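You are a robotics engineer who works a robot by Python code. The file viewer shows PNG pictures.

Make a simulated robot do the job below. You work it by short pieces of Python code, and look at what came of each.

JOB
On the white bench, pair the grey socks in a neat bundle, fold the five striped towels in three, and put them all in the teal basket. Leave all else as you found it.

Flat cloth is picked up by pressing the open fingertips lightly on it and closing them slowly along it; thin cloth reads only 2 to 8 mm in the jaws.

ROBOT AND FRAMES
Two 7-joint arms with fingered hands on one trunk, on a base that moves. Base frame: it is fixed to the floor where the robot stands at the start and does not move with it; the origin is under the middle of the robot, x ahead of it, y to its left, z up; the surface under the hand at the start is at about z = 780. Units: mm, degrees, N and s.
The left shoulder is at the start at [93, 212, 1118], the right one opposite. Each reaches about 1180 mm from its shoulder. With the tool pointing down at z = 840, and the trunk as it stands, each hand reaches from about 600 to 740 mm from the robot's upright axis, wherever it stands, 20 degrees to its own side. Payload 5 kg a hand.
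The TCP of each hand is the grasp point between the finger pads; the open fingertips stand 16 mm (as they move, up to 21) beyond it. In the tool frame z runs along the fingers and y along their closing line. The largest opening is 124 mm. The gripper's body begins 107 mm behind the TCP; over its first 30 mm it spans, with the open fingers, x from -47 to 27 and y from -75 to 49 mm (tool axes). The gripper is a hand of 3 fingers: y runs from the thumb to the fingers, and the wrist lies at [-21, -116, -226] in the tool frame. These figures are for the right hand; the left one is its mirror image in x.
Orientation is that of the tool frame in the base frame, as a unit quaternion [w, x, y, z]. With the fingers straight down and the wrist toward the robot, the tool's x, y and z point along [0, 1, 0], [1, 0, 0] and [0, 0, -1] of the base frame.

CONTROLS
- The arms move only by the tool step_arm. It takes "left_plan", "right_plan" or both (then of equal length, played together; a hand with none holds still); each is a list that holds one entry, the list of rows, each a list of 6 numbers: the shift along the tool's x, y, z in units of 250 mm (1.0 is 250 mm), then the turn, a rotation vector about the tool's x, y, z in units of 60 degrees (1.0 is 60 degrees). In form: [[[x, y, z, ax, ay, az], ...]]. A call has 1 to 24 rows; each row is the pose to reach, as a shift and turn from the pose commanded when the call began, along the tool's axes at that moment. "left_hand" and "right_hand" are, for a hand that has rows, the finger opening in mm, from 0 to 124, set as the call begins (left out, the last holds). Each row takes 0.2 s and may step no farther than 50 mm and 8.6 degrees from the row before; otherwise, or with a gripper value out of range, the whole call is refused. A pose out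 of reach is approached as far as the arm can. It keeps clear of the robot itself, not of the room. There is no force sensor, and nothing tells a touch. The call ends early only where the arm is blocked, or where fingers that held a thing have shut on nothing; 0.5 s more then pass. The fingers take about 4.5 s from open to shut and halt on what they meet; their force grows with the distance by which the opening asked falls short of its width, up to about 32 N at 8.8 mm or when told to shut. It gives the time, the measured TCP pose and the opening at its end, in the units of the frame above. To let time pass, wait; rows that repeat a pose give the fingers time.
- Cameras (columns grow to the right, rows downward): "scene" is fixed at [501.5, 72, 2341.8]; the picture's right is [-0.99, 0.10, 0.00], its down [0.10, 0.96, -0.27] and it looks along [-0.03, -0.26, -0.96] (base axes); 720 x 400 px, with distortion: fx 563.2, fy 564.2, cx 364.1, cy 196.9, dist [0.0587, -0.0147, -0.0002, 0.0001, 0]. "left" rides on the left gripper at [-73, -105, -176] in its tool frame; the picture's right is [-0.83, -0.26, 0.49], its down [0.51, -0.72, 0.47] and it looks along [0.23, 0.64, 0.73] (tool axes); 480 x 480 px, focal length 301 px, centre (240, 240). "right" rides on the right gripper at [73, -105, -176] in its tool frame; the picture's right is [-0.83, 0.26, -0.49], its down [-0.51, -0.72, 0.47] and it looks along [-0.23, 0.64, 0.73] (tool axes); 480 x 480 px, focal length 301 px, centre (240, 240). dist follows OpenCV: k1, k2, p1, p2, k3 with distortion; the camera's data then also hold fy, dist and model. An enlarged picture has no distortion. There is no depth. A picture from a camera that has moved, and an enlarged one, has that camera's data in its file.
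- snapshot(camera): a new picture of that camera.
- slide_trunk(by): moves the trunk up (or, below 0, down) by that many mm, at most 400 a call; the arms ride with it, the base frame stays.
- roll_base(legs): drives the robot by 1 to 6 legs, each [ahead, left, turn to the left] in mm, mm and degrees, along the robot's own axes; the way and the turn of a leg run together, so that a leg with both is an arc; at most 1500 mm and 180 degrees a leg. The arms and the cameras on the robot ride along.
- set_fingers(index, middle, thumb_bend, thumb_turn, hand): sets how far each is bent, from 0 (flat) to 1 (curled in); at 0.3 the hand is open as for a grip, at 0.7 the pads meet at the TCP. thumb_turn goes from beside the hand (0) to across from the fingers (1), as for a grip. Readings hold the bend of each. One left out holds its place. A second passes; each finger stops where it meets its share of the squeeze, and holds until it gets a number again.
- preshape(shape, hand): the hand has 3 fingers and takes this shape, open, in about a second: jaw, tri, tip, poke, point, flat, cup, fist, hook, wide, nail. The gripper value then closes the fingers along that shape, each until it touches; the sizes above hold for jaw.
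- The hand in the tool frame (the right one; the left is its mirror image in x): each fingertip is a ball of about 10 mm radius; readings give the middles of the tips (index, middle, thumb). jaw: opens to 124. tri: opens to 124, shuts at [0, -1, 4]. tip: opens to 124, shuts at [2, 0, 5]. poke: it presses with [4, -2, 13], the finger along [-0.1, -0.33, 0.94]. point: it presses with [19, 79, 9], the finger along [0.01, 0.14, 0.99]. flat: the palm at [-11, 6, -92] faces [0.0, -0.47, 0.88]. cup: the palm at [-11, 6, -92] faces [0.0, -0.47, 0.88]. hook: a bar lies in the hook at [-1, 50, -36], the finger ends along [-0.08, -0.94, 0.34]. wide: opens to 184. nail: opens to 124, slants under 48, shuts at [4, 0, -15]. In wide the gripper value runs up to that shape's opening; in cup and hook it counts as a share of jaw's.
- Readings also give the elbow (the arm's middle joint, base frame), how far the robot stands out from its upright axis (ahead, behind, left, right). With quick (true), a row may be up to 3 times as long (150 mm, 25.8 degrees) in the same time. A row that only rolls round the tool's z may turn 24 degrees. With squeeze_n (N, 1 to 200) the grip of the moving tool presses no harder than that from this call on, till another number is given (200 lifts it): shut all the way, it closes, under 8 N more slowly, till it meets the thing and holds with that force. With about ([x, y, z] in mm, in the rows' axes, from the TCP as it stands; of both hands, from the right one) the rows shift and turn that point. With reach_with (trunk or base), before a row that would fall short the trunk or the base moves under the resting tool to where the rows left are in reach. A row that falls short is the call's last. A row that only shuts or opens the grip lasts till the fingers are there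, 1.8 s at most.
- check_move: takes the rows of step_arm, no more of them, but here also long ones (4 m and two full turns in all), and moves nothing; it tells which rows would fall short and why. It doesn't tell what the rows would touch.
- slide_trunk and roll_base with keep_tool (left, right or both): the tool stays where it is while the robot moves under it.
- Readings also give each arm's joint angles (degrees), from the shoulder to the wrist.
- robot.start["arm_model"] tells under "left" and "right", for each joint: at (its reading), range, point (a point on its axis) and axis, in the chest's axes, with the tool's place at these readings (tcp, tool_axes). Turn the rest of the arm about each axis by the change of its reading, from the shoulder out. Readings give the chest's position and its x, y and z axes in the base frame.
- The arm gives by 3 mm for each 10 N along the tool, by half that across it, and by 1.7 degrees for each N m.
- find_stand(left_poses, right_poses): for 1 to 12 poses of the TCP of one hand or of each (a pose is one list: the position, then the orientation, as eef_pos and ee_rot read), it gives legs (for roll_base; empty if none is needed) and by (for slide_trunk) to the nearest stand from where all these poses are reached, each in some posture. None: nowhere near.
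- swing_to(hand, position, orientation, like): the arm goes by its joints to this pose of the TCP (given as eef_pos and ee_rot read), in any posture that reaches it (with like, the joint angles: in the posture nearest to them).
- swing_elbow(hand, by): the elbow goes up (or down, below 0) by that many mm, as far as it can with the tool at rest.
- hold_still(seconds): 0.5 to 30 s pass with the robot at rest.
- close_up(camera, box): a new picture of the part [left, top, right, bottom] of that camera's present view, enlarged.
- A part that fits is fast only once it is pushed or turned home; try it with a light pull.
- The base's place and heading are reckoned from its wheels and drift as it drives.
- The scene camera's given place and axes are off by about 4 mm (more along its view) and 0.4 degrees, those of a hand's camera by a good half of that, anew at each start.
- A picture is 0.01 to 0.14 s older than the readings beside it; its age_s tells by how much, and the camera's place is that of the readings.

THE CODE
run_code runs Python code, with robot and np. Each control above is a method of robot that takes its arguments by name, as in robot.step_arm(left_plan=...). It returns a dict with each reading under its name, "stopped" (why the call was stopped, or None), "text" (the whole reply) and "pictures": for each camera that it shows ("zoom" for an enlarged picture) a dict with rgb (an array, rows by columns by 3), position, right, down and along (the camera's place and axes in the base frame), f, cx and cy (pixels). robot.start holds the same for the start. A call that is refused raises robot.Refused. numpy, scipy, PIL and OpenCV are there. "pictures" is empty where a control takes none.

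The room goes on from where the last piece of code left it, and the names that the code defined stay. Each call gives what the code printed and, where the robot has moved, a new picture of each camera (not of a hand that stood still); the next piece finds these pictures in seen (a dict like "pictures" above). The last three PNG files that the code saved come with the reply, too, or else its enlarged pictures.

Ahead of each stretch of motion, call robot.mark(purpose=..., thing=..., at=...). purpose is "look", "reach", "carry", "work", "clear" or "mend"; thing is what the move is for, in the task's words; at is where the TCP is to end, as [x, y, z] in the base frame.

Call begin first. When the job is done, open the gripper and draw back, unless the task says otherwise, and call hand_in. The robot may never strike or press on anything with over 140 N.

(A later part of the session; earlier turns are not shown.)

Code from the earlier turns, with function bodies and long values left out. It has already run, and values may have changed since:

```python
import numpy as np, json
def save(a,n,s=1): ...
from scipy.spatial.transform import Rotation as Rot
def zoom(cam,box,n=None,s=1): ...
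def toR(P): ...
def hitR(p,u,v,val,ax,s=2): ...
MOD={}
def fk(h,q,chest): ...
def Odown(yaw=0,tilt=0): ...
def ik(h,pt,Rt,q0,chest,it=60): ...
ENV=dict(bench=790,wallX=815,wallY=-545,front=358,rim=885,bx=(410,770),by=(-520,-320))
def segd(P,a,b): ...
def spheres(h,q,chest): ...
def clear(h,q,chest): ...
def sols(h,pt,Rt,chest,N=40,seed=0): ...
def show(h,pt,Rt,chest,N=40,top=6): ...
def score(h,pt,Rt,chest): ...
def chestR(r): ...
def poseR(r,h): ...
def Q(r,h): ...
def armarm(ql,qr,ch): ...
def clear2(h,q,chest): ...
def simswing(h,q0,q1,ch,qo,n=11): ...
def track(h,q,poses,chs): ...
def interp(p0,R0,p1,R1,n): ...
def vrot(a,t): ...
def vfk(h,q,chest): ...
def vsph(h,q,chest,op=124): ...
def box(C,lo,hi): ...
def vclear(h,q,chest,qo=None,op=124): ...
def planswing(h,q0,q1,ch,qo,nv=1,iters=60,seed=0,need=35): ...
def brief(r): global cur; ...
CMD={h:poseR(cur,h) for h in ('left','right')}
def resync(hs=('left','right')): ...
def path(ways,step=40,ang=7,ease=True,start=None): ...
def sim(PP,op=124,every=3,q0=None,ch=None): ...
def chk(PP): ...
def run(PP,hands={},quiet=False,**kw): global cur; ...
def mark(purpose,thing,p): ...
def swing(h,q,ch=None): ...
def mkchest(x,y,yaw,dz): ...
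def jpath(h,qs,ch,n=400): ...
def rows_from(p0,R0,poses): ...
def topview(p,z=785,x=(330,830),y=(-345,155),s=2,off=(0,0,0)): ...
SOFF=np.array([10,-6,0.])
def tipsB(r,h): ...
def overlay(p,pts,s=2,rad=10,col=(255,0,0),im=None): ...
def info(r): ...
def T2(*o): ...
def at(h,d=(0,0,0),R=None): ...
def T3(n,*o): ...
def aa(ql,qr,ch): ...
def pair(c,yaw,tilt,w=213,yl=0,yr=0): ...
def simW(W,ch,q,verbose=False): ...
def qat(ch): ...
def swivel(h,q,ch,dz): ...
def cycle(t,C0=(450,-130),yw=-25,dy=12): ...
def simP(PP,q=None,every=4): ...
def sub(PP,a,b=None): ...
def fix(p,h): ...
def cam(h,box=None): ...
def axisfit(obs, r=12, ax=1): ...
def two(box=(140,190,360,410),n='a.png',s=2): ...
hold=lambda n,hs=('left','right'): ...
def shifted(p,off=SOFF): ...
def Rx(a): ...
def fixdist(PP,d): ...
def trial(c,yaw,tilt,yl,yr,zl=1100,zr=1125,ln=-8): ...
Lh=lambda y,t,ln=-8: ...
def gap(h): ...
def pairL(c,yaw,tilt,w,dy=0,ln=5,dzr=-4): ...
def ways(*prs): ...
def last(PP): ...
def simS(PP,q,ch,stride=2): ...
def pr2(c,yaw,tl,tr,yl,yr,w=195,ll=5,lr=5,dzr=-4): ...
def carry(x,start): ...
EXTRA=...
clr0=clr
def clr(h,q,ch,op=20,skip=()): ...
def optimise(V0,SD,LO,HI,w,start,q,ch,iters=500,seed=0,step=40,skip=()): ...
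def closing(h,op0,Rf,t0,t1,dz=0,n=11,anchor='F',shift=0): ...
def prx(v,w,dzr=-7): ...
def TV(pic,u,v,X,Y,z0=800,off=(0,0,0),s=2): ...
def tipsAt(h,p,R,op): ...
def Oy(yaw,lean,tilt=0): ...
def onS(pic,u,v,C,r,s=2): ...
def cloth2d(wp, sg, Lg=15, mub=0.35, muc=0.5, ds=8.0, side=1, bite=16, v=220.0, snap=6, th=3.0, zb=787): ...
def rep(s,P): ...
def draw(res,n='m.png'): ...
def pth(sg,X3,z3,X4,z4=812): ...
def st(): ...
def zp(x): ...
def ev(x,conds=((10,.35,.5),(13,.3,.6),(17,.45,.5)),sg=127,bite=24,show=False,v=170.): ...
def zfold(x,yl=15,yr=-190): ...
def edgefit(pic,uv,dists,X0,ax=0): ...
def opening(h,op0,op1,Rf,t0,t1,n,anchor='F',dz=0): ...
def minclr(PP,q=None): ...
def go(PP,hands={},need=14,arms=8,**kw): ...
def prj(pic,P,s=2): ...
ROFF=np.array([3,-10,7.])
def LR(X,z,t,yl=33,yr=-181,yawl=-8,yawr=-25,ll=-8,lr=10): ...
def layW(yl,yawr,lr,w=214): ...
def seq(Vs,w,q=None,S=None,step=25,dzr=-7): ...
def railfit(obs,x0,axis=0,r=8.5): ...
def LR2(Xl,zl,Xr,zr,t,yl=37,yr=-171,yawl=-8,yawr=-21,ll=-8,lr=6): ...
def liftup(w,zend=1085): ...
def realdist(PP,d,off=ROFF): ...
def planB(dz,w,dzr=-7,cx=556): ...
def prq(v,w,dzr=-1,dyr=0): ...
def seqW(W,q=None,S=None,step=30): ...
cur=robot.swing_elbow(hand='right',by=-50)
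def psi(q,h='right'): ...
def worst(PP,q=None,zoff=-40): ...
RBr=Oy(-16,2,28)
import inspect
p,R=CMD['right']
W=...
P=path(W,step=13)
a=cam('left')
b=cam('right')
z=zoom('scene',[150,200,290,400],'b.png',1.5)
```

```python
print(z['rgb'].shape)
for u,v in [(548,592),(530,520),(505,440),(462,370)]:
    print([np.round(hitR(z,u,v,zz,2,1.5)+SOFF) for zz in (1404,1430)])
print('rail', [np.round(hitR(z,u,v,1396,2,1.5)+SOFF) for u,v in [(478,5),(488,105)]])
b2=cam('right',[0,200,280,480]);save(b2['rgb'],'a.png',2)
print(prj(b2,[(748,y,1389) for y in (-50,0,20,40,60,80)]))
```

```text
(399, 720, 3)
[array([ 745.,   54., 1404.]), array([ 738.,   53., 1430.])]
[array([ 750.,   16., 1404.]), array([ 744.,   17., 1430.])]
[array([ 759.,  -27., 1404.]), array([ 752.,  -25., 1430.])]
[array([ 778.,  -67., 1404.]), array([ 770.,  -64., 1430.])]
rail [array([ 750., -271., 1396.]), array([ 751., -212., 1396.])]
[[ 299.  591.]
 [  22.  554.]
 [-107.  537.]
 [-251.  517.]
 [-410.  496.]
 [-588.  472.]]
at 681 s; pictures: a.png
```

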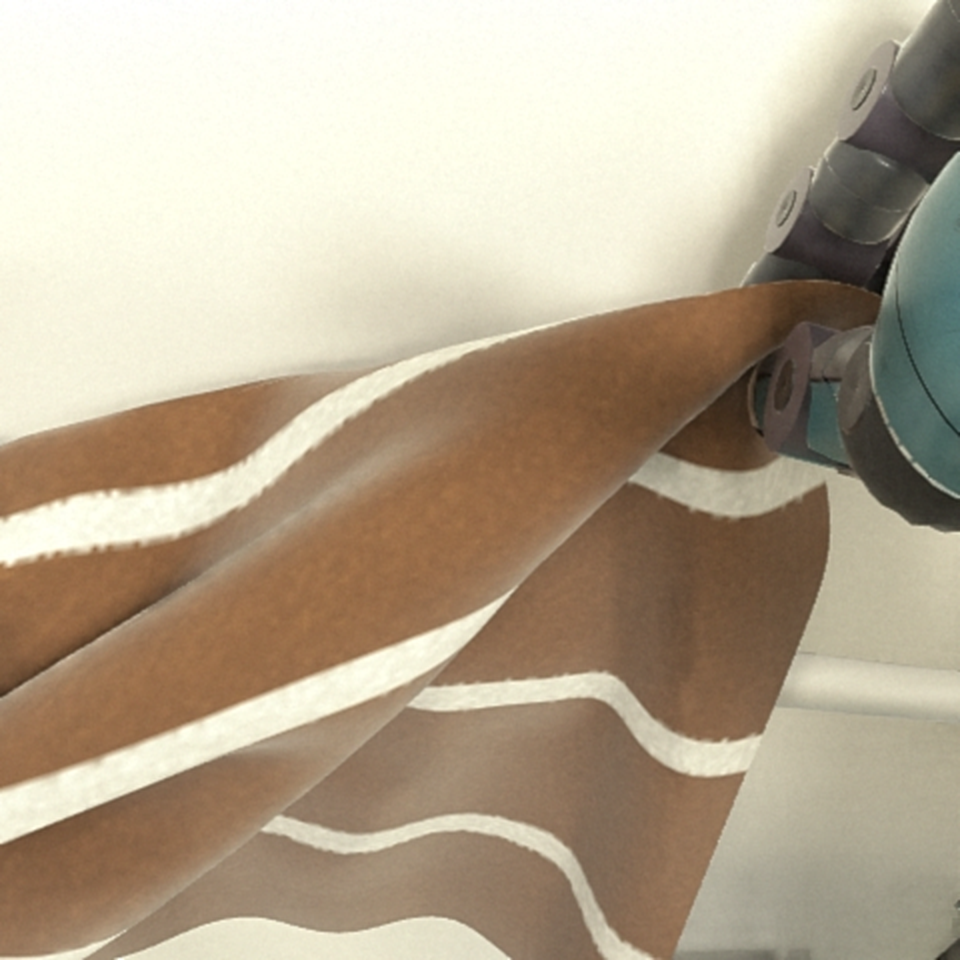

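```python
RBl3=Odown(-14,30)
p0,R0=CMD['left']
W={'left':[((697,37,1373),Odown(-14,57)),((690,44,1400),Odown(-14,48)),((702,52,1430),Odown(-14,37)),((722,56,1436),RBl3)]}
P=path(W,step=22);P={'left':[(p0,R0),(p0,R0)]+P['left']}
print(len(P['left']))
mark('reach','brown striped towel',(743.5,52,1398.6))
go(P,{'left':48})
st()
a=cam('left');b=cam('right');save(np.hstack([a['rgb'],b['rgb']]),'a.png',2)
z=zoom('scene',[150,200,290,400],'b.png',1.5)
```

```text
9
clear (59, 'wallX', 'kn', 'l', 8) arms 52 e 0
t 684.6 stopped: None | base [-129.4, -28.4, -20.1] trunk [-558.0, 5.0]
  left pR [ 722.9   58.1 1437.7] z [0.49, -0.12, -0.86] y [0.84, -0.21, 0.5] open 48.0 q [ 88  67 -52 109  46 -72  47] elb [ 337.  471. 1359.]
  right pR [ 745.1 -117.7 1492.2] z [0.46, -0.1, -0.88] y [0.84, -0.26, 0.47] open 3.1 q [108  -2 -69  67  36 -77  60] elb [ 236. -361. 1467.]
left [ 722.   56. 1436.] [0.9 2.1 1.7] [[-9.2, 33.4, 5.4], [16.2, 33.8, 5.6], [0.0, -35.6, 3.7]] [ 0.1 -0.2 -0.2] [69.6 71.3]
right [ 745. -119. 1492.] [0.1 1.3 0.2] [[9.0, 7.1, 5.2], [-14.6, 13.9, 4.2], [-0.9, -10.4, 3.1]] [ 0.  -0.  -0.2] [20.2 27.9]
at 686 s; pictures: scene, left, a.png, b.png
```

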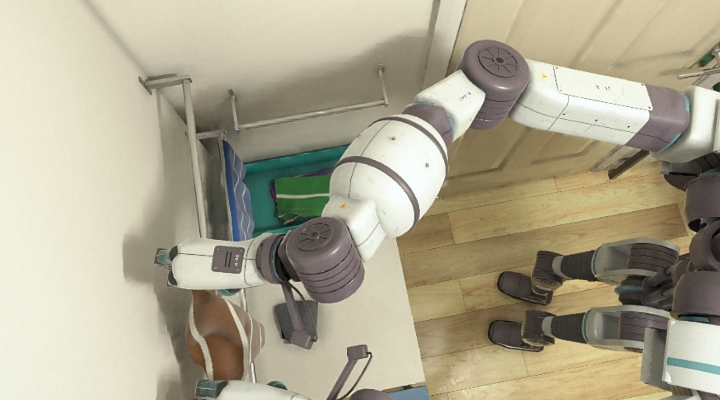

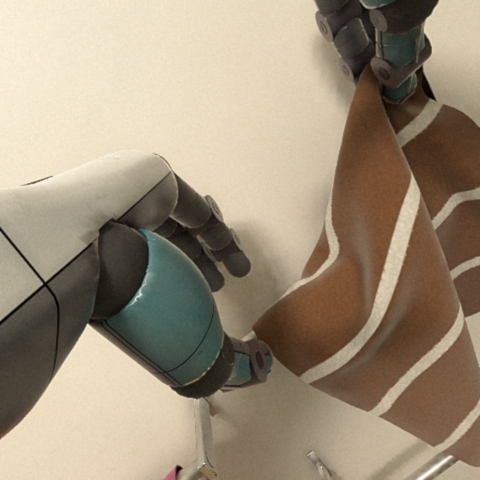

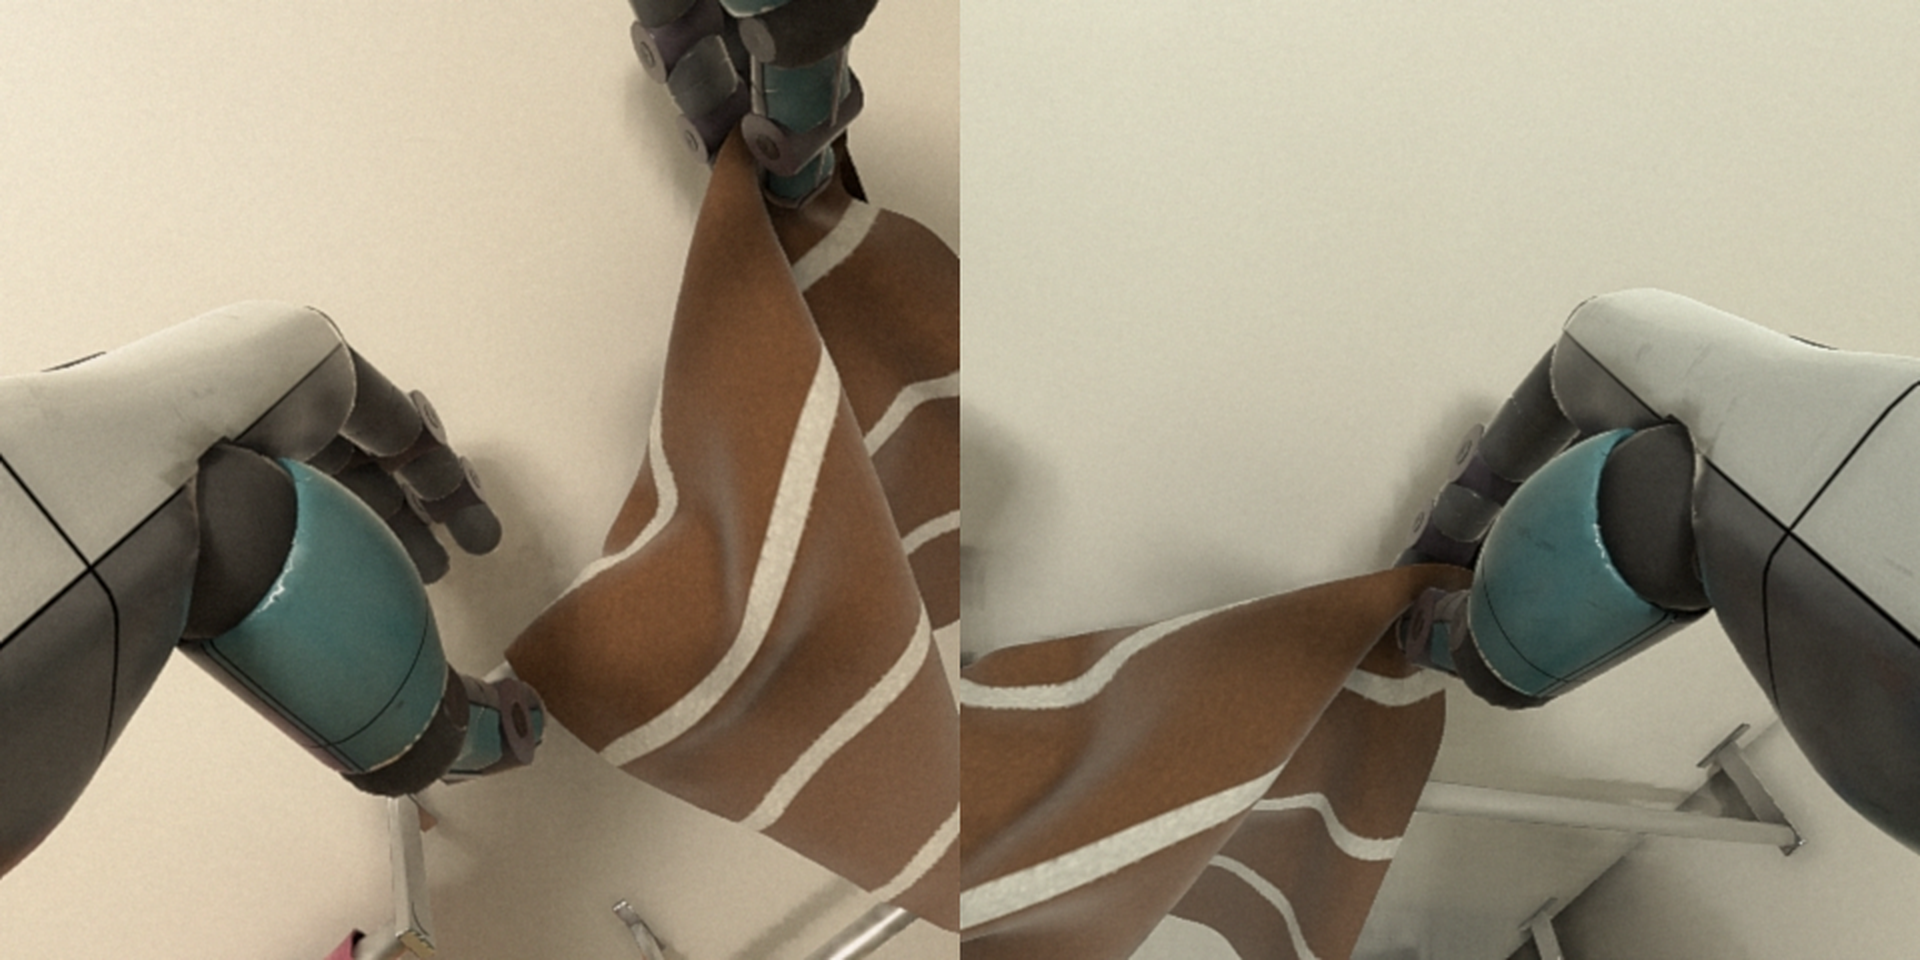

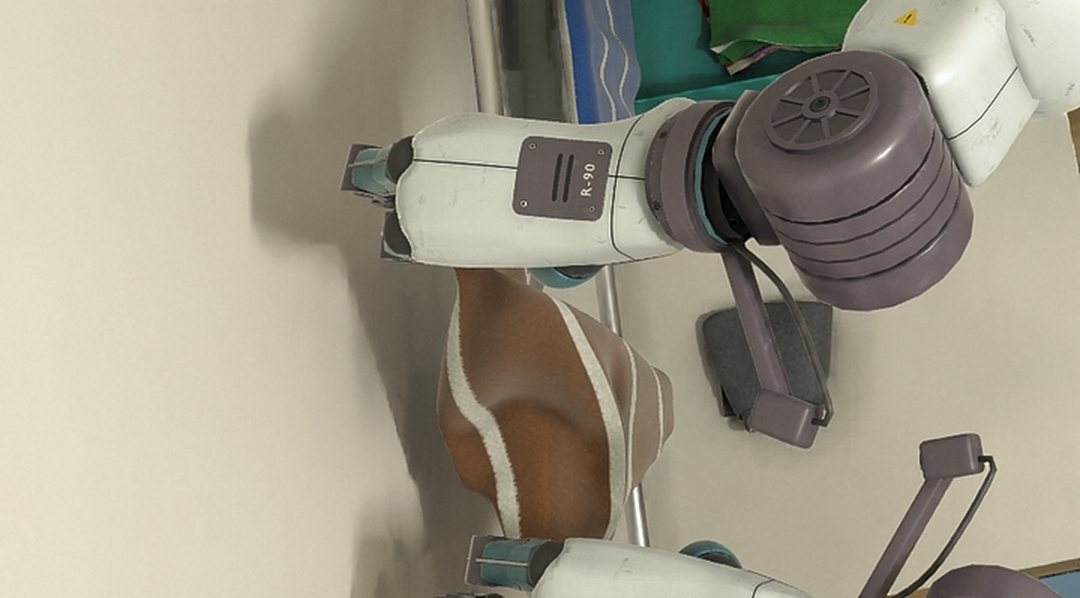

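```python
print('edge top',hitR(a,505,652,742,0),hitR(a,505,652,1404,2))
print('mid stripe edge',hitR(a,608,757,730,0),hitR(a,608,757,715,0))
print('stripe',hitR(a,578,582,1404,2),hitR(a,578,582,748,0))
print(prj(a,[(745,y,1396) for y in (80,60,50,40,20,0)]))
print([np.round(hitR(z,u,v,1404,2,1.5)+SOFF) for u,v in [(511,535),(505,490),(490,430)]])
a2=cam('left',[200,220,400,420]);save(a2['rgb'],'a.png',2)
```

```text
edge top [ 742.    62.4 1404.1] [ 742.2   62.4 1404. ]
mid stripe edge [ 730.    54.5 1342.9] [ 715.    52.7 1357.6]
stripe [ 752.5   22.  1404. ] [ 748.    22.2 1406.7]
[[479. 687.]
 [519. 658.]
 [539. 644.]
 [559. 629.]
 [598. 601.]
 [638. 572.]]
[array([ 761.,   22., 1404.]), array([ 761.,   -1., 1404.]), array([ 766.,  -33., 1404.])]
at 686 s; pictures: a.png
```

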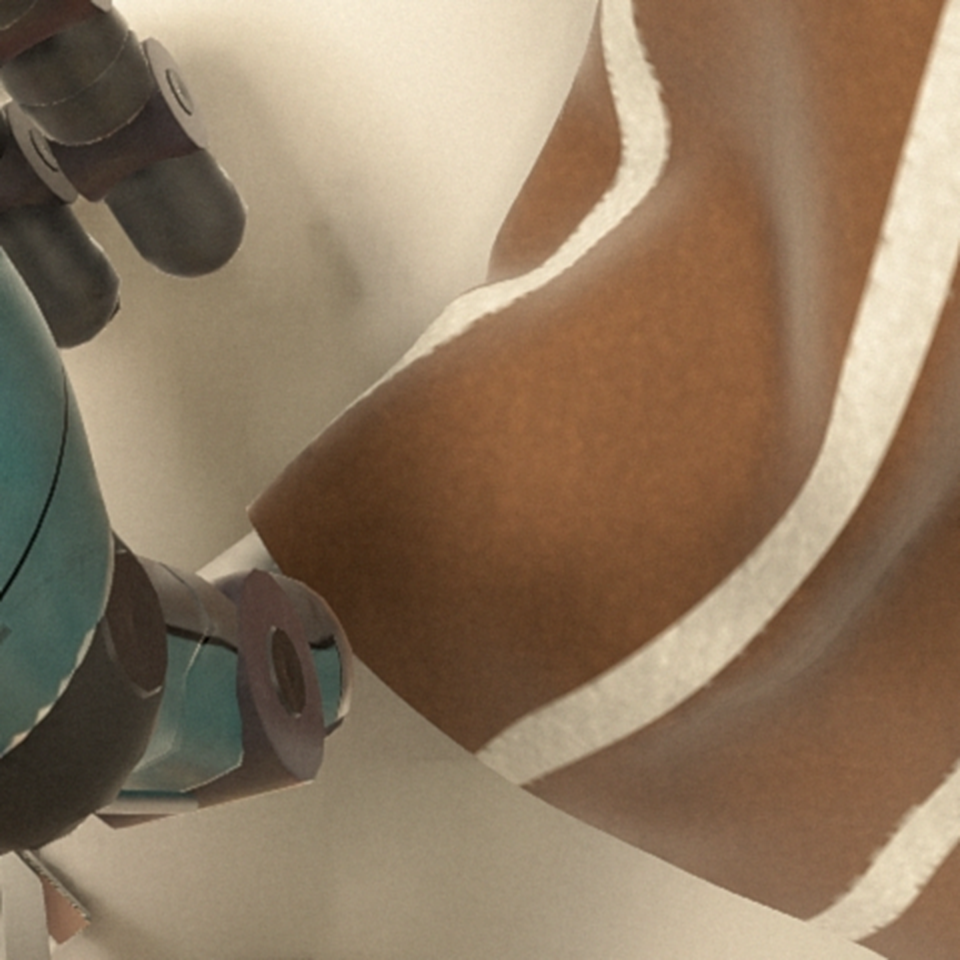

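```python
pl=np.array([743.5,33.5,1398.2])
P=path({'left':[((728,42,1426),RBl3),(pl,RBl3)]},step=16)
mark('reach','brown striped towel',pl)
go(P)
r=run(hold(1,('left',)),{'left':0},squeeze_n=8)
st()
a2=cam('left',[140,190,360,410]);save(a2['rgb'],'a.png',2)
```

```text
clear (38, 'wallX', 'kn', 'l', 5) arms 49 e 0
t 687.7 stopped: None | base [-129.4, -28.4, -20.1] trunk [-558.0, 5.0]
  left pR [ 744.6   34.6 1399.5] z [0.49, -0.12, -0.86] y [0.84, -0.21, 0.51] open 48.0 q [ 85  64 -53 107  41 -70  49] elb [ 348.  455. 1343.]
  right pR [ 745.2 -117.7 1492.4] z [0.46, -0.1, -0.88] y [0.84, -0.26, 0.47] open 3.1 q [108  -2 -69  67  36 -77  60] elb [ 236. -361. 1467.]
t 690.1 stopped: None | base [-129.4, -28.3, -20.1] trunk [-558.0, 5.0]
  left pR [ 745.3   34.6 1399.4] z [0.49, -0.12, -0.86] y [0.84, -0.21, 0.51] open 9.0 q [ 85  64 -53 107  41 -70  49] elb [ 348.  455. 1343.]
  right pR [ 745.5 -117.7 1491.7] z [0.46, -0.1, -0.88] y [0.84, -0.26, 0.47] open 3.1 q [108  -2 -69  67  36 -77  60] elb [ 236. -361. 1467.]
left [ 743.5   33.5 1398.2] [1.8 1.1 1.2] [[-8.2, 13.4, 5.3], [15.9, 9.2, 6.2], [-1.1, -20.9, 4.8]] [ 0.1 -0.4 -0. ] [35.  34.6]
right [ 745. -119. 1492.] [ 0.5  1.3 -0.3] [[9.0, 7.1, 5.2], [-14.6, 13.9, 4.2], [-0.3, -9.9, 3.1]] [ 0.1  0.  -0.2] [19.5 27.8]
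at 690 s; pictures: scene, left, a.png
```

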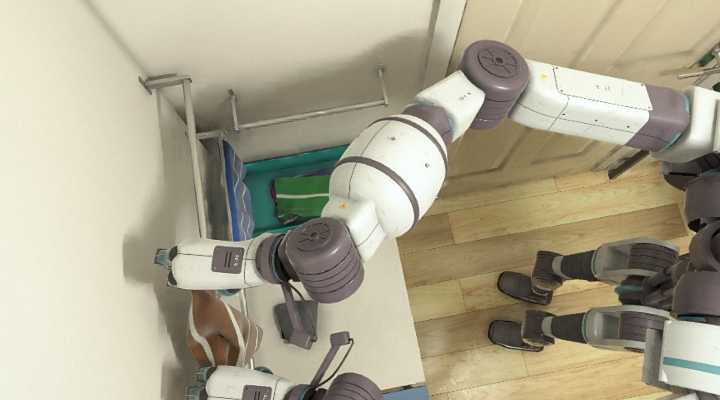

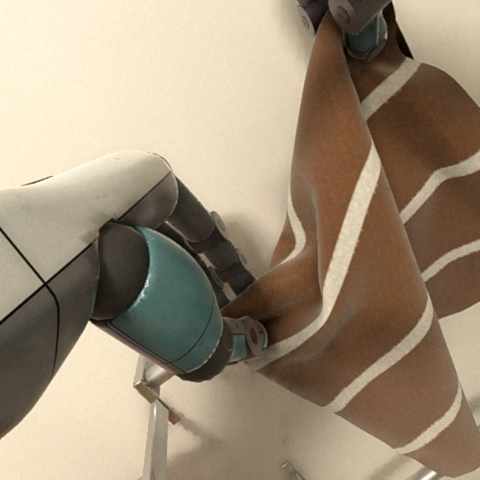

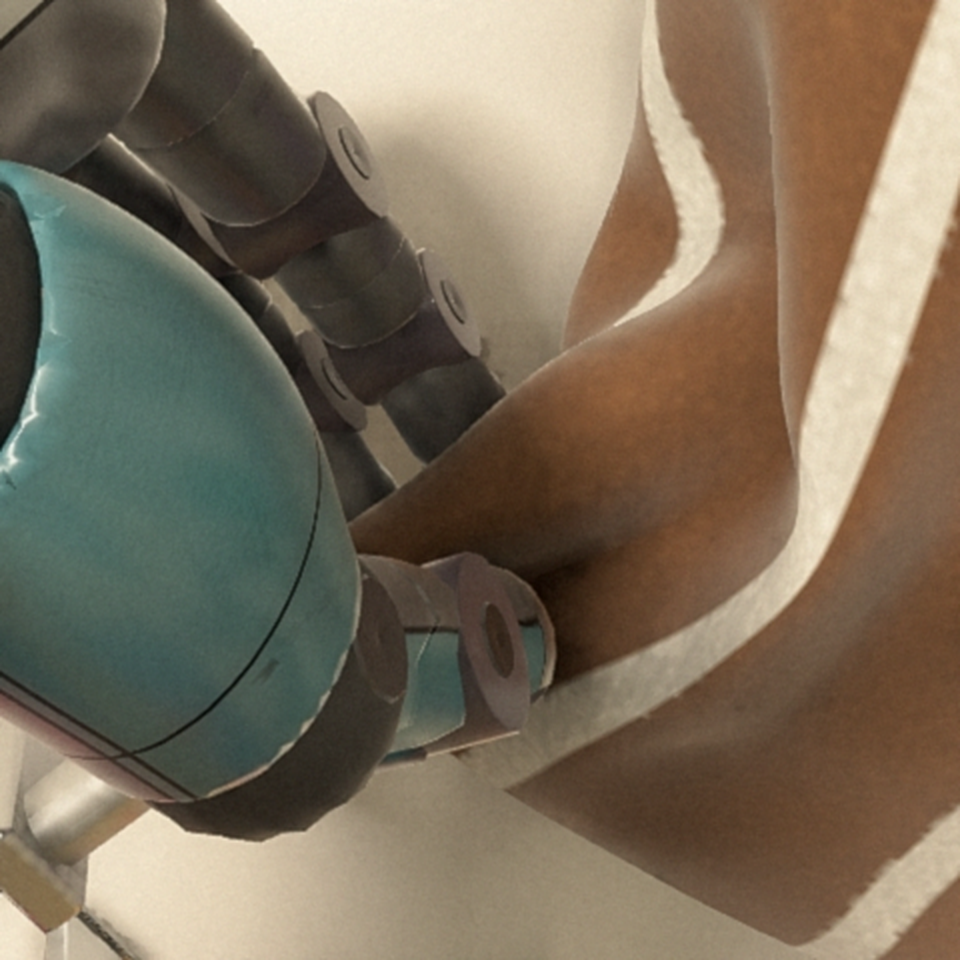

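```python
p,R=CMD['left']
P={'left':[(p-R[:,2]*d-R[:,1]*min(d/4,2),R) for d in (4,9,14,19,25,25)]}
mark('work','brown striped towel',P['left'][-1][0])
go(P,{'left':0},squeeze_n=8)
st()
a,b=two()
```

```text
clear (40, 'wallX', 'kn', 'l', 0) arms 51 e 0
t 691.9 stopped: None | base [-129.5, -28.3, -20.1] trunk [-558.0, 5.0]
  left pR [ 730.5   38.1 1419.5] z [0.49, -0.12, -0.87] y [0.84, -0.21, 0.5] open 5.9 q [ 88  65 -53 108  43 -72  49] elb [ 347.  458. 1353.]
  right pR [ 745.  -117.6 1492.1] z [0.46, -0.1, -0.88] y [0.84, -0.26, 0.47] open 3.1 q [108  -2 -69  68  36 -77  60] elb [ 236. -361. 1466.]
left [ 729.7   36.9 1418.9] [0.9 1.2 0.6] [[-7.5, 8.1, 2.7], [15.0, 5.2, 4.0], [-0.2, -11.6, 1.7]] [ 0.1 -0.1 -0.1] [21.  22.8]
right [ 745. -119. 1492.] [-0.   1.4  0.1] [[9.0, 7.1, 5.2], [-14.6, 13.9, 4.2], [-0.3, -9.9, 3.1]] [ 0.  -0.  -0.2] [19.5 27.8]
at 692 s; pictures: scene, left, a.png
```

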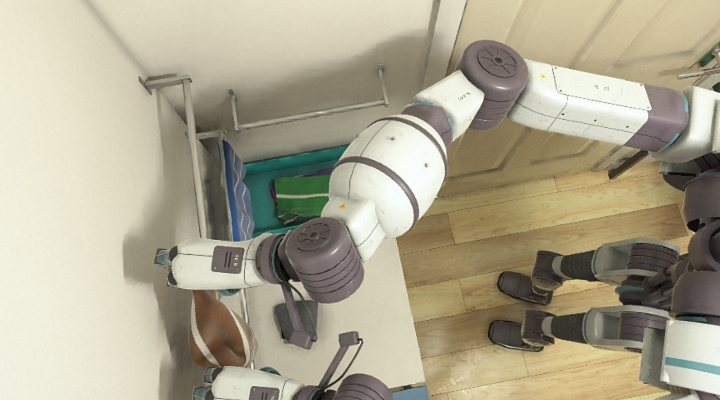

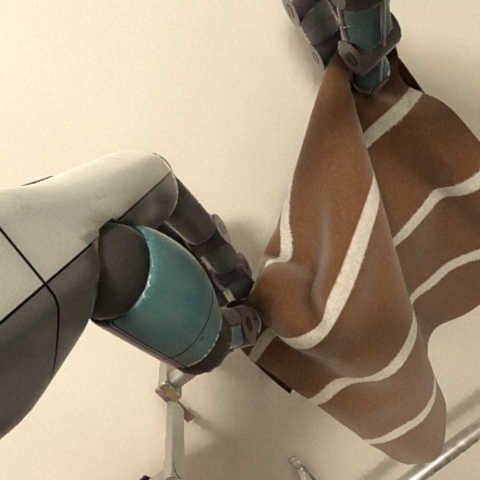

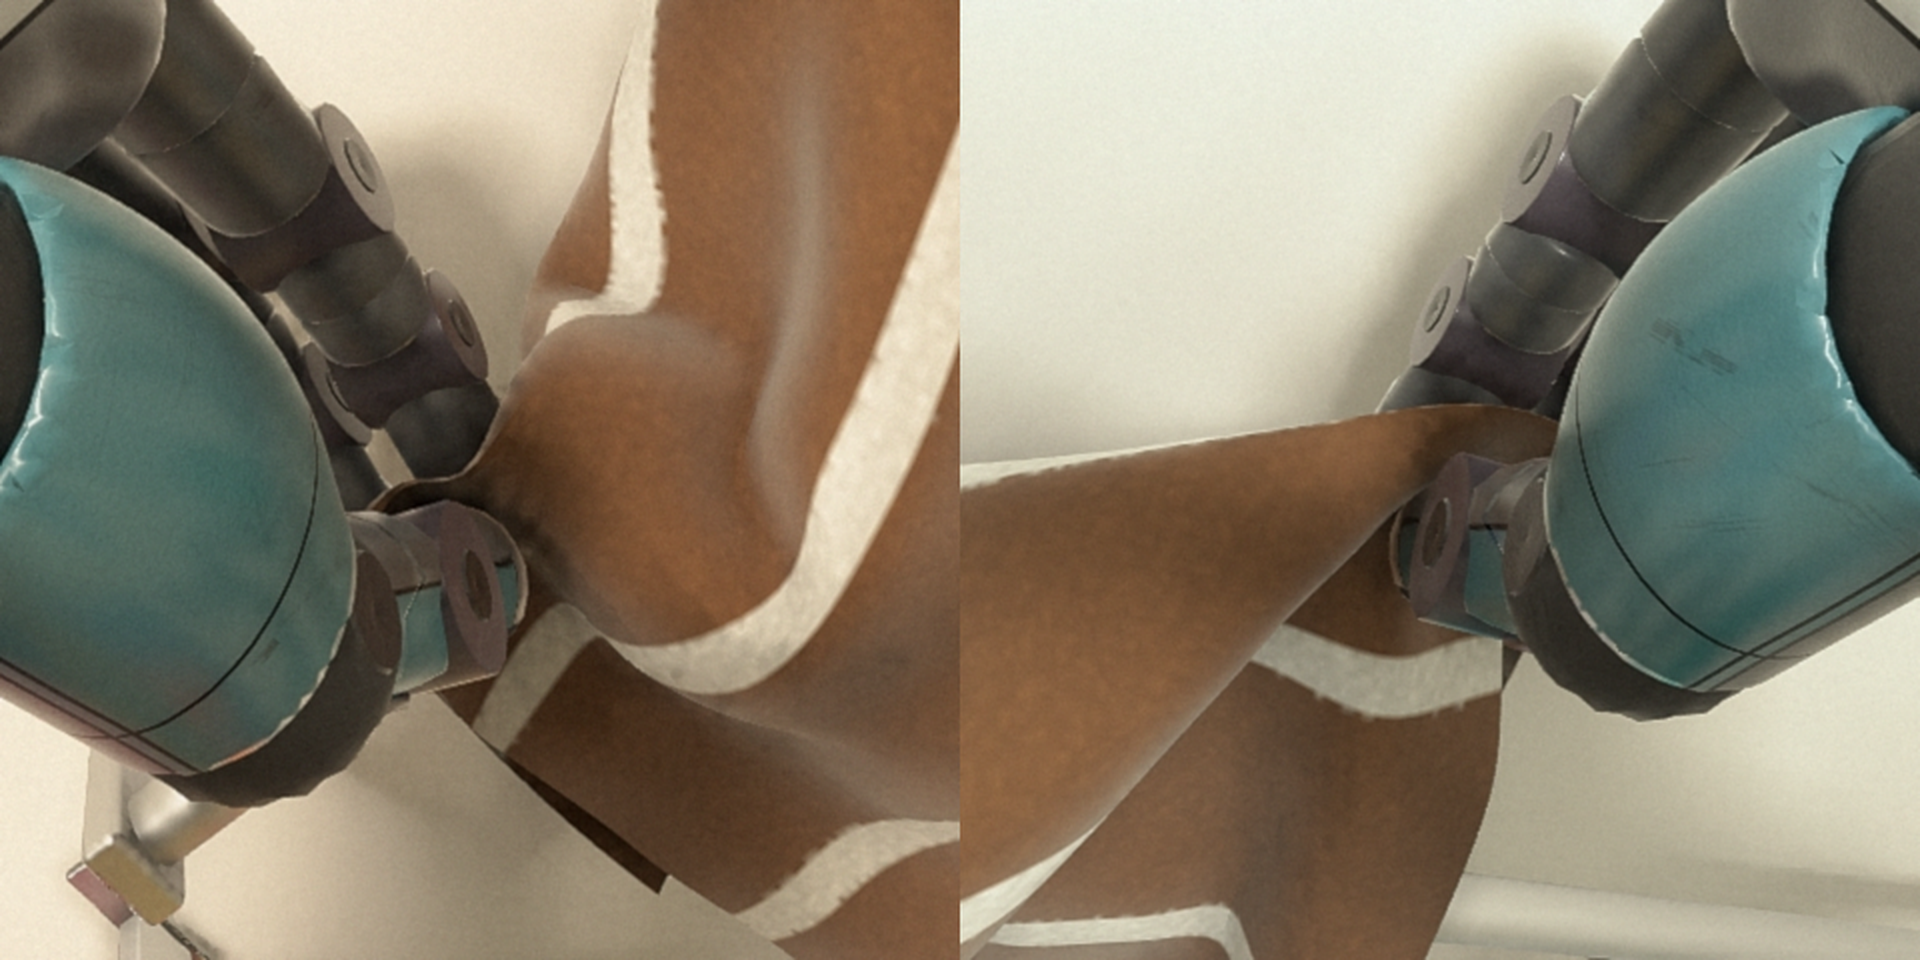

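```python
W={'left':[((700,68,1458),Odown(-15,29)),((625,66,1440),Odown(-15,27)),((592,52,1340),Lh(-15,24,-4)),((585,42,1230),Lh(-16,20,-8))],
   'right':[((712,-126,1456),RBr),((620,-128,1433),Oy(-16,4,27)),((578,-141,1333),Oy(-18,8,24)),((558,-150,1223),Oy(-21,13,21))]}
P=path(W,step=30)
d=[float(np.linalg.norm(l[0]-r[0]-ROFF)) for l,r in zip(P['left'],P['right'])];print(np.round(d))
P=realdist(P,np.minimum(d,204))
q=simP(P);print(worst(P))
def keeppsi(PP,ps,q=None):
    ch=chestR(cur);q=Q(cur,'right') if q is None else q;out=[];sk=('wallX',)+tuple(EXTRA)
    for p,R in PP['right']:
        q,e=ik('right',p,R,q,ch,30)
        for k in range(6):
            dd=psi(q)-ps
            if abs(dd)<1.5:break
            q=swivel('right',q,ch,np.clip(dd*4,-40,40))
        out.append((clr('right',q,ch,skip=sk)[0],round(psi(q))))
    return out
print(keeppsi(P,-78))
```

```text
[187. 196. 205. 205. 204. 204. 204. 204. 204. 203. 203. 203. 203. 203. 203.]
sim n 15 e 0 clear (-54, 'frame', 'elbow', 'r', 14) lim (13, 'l', 4, 11) arms (23, 'cam', 'cam', 5) |q6|min 63
    [ 71  80 -59 131  39 -63  72] [ 85  19 -74 112  25 -88  87] Relb [ 151. -512. 1274.]
[89, 75, 58, 40, 21, 6, -4, -14, -25, -33, -40, -46, -50, -53, -54]
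[(89, -77), (75, -77), (58, -78), (40, -77), (21, -77), (6, -77), (-4, -77), (-17, -78), (-28, -78), (-37, -77), (-43, -77), (-52, -78), (-57, -78), (-60, -77), (-61, -77)]
at 692 s; pictures: none, as the robot has not moved
```

```python
ch=chestR(cur)
def atpsi(p,R,ps,q=None):
    q=Q(cur,'right') if q is None else q;sk=('wallX',)+tuple(EXTRA)
    p0,R0=fk('right',q,ch)[:2]
    for f in np.linspace(0,1,8)[1:]:
        Ri=Rot.from_rotvec(Rot.from_matrix(R@R0.T).as_rotvec()*f).as_matrix()@R0
        q,e=ik('right',p0+(np.array(p)-p0)*f,Ri,q,ch,30)
    for k in range(12):
        dd=psi(q)-ps
        if abs(dd)<1.5:break
        q=swivel('right',q,ch,np.clip(dd*4,-40,40))
    lo,hi=MOD['right']['rng'].T;m=np.minimum(q-lo,hi-q)
    return clr('right',q,ch,skip=sk)[0],round(psi(q)),round(m.min()),int(m.argmin())+1
for X,z_ in [(680,1440),(650,1340),(630,1240),(600,1150)]:
    for Y in (-130,-70,-10):
        print(X,Y,z_,[[atpsi((X,Y,z_),Oy(yw,2,26),ps) for ps in (-78,-55)] for yw in (-16,-30)])
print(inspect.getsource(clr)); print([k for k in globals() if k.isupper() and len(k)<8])
```

```text
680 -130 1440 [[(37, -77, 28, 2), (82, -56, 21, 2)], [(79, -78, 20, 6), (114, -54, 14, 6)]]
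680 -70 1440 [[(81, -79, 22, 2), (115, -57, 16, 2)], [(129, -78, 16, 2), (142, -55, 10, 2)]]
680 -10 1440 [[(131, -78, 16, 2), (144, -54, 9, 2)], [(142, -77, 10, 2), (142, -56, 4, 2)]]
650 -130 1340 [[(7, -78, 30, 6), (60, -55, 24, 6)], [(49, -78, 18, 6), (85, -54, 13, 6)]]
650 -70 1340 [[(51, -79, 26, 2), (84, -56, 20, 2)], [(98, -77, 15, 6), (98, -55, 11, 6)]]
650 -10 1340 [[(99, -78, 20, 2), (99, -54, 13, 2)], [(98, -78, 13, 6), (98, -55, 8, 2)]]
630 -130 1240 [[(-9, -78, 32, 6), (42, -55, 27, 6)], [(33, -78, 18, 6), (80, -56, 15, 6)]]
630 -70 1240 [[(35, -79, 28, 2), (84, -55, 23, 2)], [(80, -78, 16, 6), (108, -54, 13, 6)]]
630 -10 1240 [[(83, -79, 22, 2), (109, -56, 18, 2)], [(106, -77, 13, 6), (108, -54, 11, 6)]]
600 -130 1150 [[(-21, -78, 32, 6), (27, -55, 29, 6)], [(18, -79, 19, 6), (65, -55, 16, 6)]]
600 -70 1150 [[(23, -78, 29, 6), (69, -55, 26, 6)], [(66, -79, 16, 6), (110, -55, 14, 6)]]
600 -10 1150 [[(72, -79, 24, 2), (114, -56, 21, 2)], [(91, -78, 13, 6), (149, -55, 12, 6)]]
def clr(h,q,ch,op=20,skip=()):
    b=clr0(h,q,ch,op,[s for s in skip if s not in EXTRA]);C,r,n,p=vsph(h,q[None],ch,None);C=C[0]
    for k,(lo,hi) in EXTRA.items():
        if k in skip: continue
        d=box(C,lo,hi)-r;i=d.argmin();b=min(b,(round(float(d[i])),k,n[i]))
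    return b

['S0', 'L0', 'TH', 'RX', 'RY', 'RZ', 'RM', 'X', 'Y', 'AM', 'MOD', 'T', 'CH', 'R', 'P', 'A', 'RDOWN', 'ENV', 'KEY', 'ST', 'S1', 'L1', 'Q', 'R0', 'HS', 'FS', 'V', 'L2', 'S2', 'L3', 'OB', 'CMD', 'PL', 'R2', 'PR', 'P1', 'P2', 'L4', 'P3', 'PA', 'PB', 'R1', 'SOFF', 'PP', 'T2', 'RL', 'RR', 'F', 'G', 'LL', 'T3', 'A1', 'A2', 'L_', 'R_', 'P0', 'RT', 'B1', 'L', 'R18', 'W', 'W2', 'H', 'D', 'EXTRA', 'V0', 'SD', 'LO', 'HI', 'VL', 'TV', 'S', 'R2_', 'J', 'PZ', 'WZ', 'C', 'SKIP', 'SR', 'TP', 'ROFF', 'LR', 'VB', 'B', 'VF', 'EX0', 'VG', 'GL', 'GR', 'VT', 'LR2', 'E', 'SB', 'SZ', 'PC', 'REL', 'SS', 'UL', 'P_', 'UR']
at 692 s; pictures: none, as the robot has not moved
```

```python
W={'left':[((700,76,1468),Odown(-17,29)),((652,100,1462),Odown(-20,28)),((638,138,1380),Odown(-21,26)),((630,143,1260),Lh(-21,24,-2)),((618,120,1170),Lh(-21,21,-5))],
   'right':[((708,-118,1466),Oy(-19,2,28)),((645,-94,1455),Oy(-24,2,27)),((620,-55,1373),Oy(-25,3,26)),((608,-49,1253),Oy(-25,5,24)),((586,-71,1163),Oy(-27,9,22))]}
P=path(W,step=32)
d=[float(np.linalg.norm(l[0]-r[0]-ROFF)) for l,r in zip(P['left'],P['right'])];print(np.round(d))
P=realdist(P,np.minimum(d,204))
q=simP(P);print(worst(P));print(keeppsi(P,-80));print(minclr(P));chk(P)
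print(ENV)
```

```text
[185. 190. 201. 208. 205. 204. 204. 204. 203. 203. 203. 203. 203. 203. 203. 203. 203.]
sim n 17 e 0 clear (33, 'frame', 'elbow', 'r', 16) lim (16, 'r', 6, 7) arms (23, 'cam', 'cam', 8) |q6|min 43
    [ 68  89 -65 125  37 -43  66] [ 86   6 -84 102  19 -95  95] Relb [ 207. -425. 1273.]
[93, 85, 75, 69, 66, 70, 74, 78, 77, 74, 71, 67, 64, 57, 47, 38, 33]
[(90, -80), (83, -80), (73, -81), (67, -81), (66, -80), (70, -81), (74, -81), (78, -81), (77, -81), (74, -80), (70, -80), (67, -80), (64, -79), (57, -79), (44, -80), (35, -80), (31, -79)]
((33, 'frame', 'elbow', 'r', 16), 23, np.float64(0.23683192344489992))
every row is in reach
left fingertips at the last pose, as now bent (base frame): [[614.0, 160.0, 1172.0], [618.0, 182.0, 1168.0], [599.0, 172.0, 1165.0]]
right fingertips at the last pose, as now bent (base frame): [[601.0, -18.0, 1163.0], [597.0, -42.0, 1162.0], [583.0, -20.0, 1157.0]]
{'bench': 780, 'wallX': 813, 'wallY': -543, 'front': 365, 'rim': 872, 'bx': (398, 778), 'by': (-513, -321)}
at 695 s; pictures: scene
```

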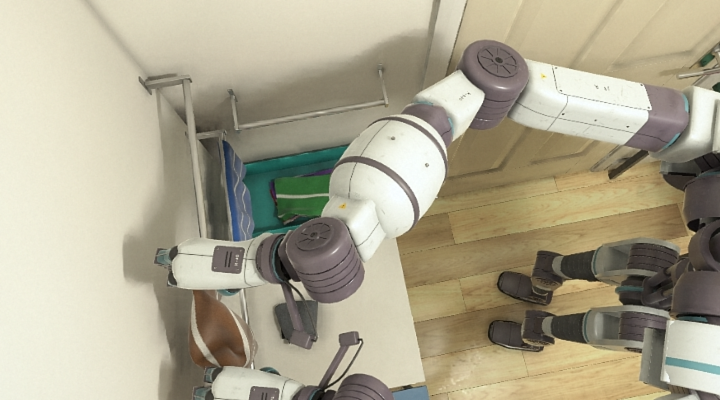

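```python
qq=Q(cur,'left');out=[]
for p,R in P['left']:
    qq,e=ik('left',p,R,qq,ch,30);PP_=fk('left',qq,ch)[2];out.append(np.r_[PP_[3],PP_[5]])
print(np.round(out[::2]))
pics=robot.start['pictures'];print(pics.keys())
save(np.hstack([pics['left']['rgb'],pics['right']['rgb']]),'a.png',2)
print([ (k,toR(np.array(v['position'])).round(),toR(np.array(v['along'])).round(2)) for k,v in pics.items()])
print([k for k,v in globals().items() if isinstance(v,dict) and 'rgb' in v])
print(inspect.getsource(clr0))
```

```text
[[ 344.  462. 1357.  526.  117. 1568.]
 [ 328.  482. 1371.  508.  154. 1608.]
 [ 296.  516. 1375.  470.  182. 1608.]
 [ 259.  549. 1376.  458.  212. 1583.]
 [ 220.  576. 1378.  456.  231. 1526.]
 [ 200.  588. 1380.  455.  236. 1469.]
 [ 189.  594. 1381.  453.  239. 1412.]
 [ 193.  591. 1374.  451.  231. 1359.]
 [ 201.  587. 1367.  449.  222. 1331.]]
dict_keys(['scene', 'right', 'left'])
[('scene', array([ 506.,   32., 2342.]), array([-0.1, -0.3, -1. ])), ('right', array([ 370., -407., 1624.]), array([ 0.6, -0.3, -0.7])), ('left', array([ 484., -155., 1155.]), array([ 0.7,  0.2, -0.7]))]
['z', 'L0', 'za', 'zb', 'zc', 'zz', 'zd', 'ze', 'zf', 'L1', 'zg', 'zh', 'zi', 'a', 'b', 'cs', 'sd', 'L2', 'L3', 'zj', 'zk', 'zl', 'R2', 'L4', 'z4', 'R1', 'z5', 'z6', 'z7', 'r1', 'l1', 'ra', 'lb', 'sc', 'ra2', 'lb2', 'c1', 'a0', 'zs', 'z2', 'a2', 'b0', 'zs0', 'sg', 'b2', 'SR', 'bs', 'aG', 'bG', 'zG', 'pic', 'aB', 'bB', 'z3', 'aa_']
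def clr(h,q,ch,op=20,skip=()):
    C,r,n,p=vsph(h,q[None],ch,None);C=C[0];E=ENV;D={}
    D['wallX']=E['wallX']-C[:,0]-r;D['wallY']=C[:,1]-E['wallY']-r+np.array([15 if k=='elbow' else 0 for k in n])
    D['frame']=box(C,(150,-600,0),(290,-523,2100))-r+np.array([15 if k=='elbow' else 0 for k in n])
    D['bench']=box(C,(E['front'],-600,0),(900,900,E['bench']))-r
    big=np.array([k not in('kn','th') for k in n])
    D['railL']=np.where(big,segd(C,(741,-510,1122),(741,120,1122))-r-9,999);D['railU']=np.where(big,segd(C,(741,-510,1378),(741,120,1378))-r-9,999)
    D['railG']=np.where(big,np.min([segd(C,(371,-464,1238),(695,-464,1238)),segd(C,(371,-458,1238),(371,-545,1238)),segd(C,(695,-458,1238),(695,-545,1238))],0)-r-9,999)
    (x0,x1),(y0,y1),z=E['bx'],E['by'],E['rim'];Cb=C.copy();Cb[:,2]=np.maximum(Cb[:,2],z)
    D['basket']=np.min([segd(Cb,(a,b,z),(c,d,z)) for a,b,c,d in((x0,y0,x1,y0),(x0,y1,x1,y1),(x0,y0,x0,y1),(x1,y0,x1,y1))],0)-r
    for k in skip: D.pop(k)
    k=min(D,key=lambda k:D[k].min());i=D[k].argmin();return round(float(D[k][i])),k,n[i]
at 695 s; pictures: a.png
```

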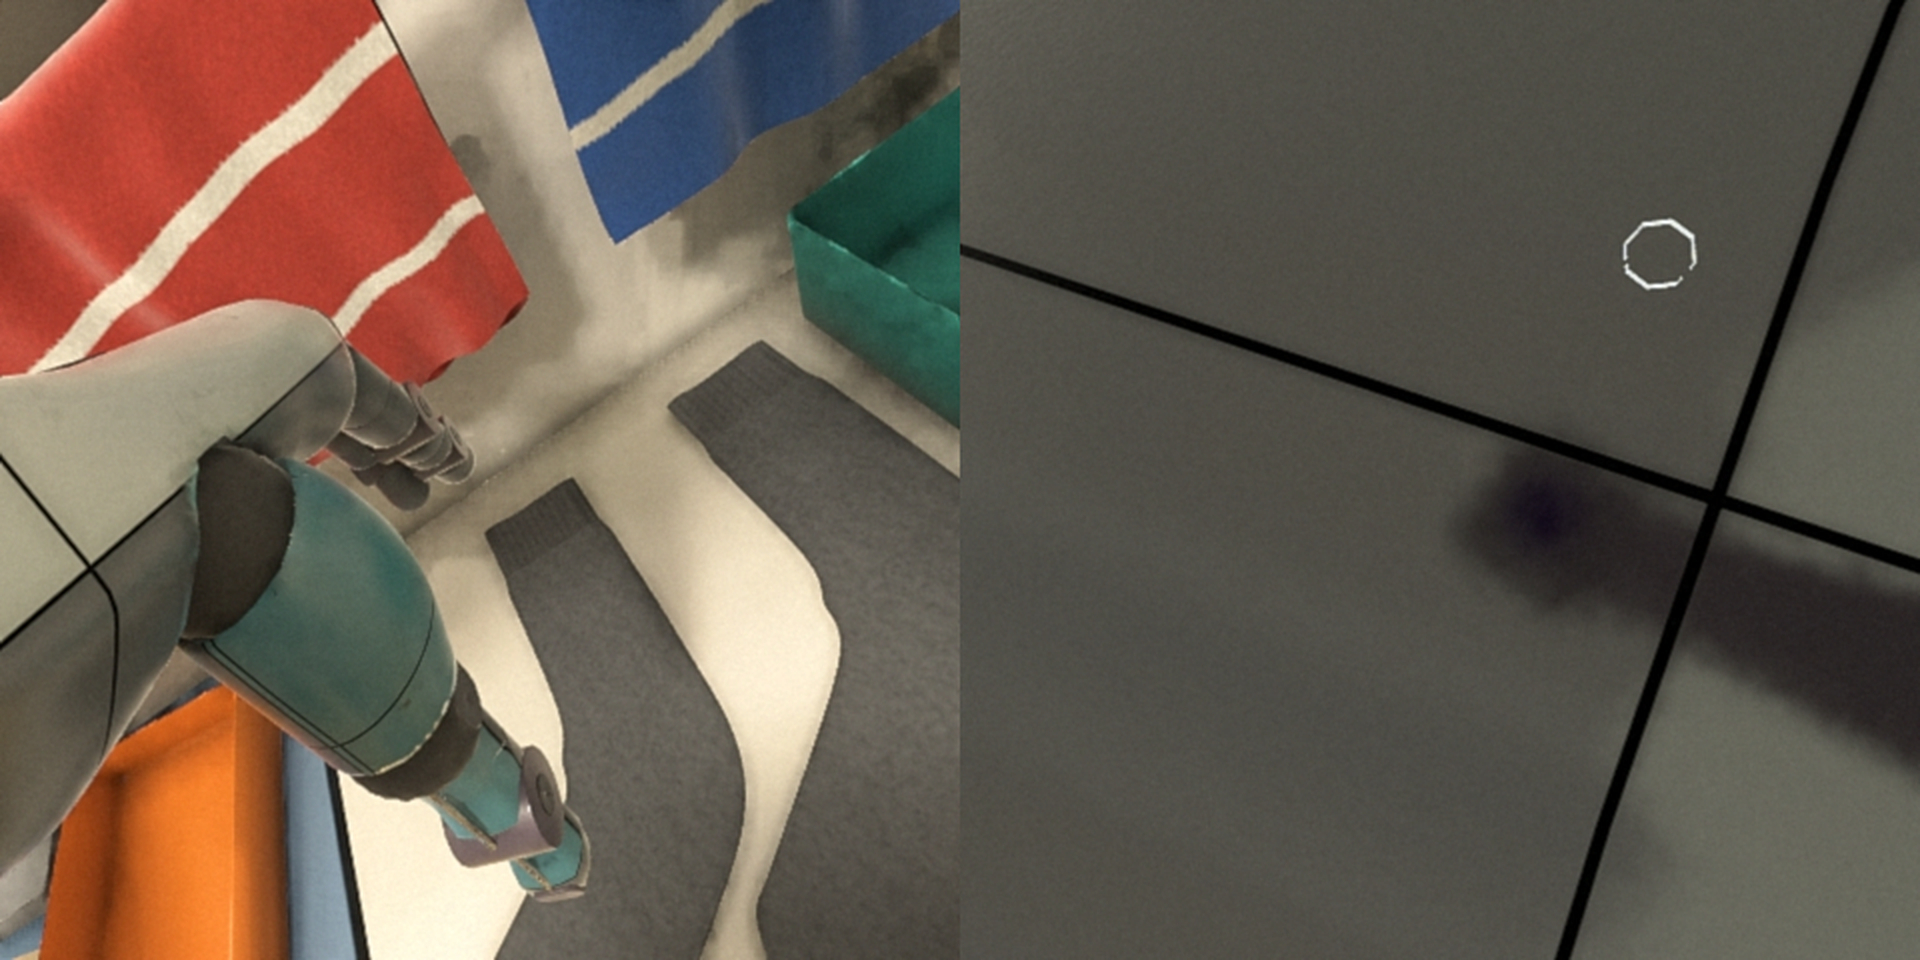

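```python
c=[(k,v) for k,v in globals().items() if isinstance(v,dict) and 'rgb' in v and v['rgb'].shape[:2]==(480,480)]
c=sorted(c,key=lambda kv:-toR(np.array(kv[1]['along']))[1])
for k,v in c[:8]: print(k,toR(np.array(v['position'])).round(),toR(np.array(v['along'])).round(2),round(v['f']))
save(np.vstack([np.hstack([v['rgb'] for k,v in c[:4]]),np.hstack([v['rgb'] for k,v in c[4:8]])]),'a.png',1)
```

```text
z5 [ 237. -210. 1095.] [ 0.8  0.2 -0.5] 482
z6 [ 237. -210. 1095.] [ 0.8  0.2 -0.5] 556
L1 [ 424. -149. 1155.] [ 0.7  0.2 -0.7] 301
zh [ 424. -149. 1155.] [ 0.7  0.2 -0.7] 301
L0 [ 484. -155. 1155.] [ 0.7  0.2 -0.7] 301
zc [ 484. -155. 1155.] [ 0.7  0.2 -0.7] 301
a0 [448. -50. 990.] [ 0.6  0.2 -0.8] 301
L3 [ 317.  -90. 1152.] [ 0.7  0.2 -0.7] 301
at 695 s; pictures: a.png
```

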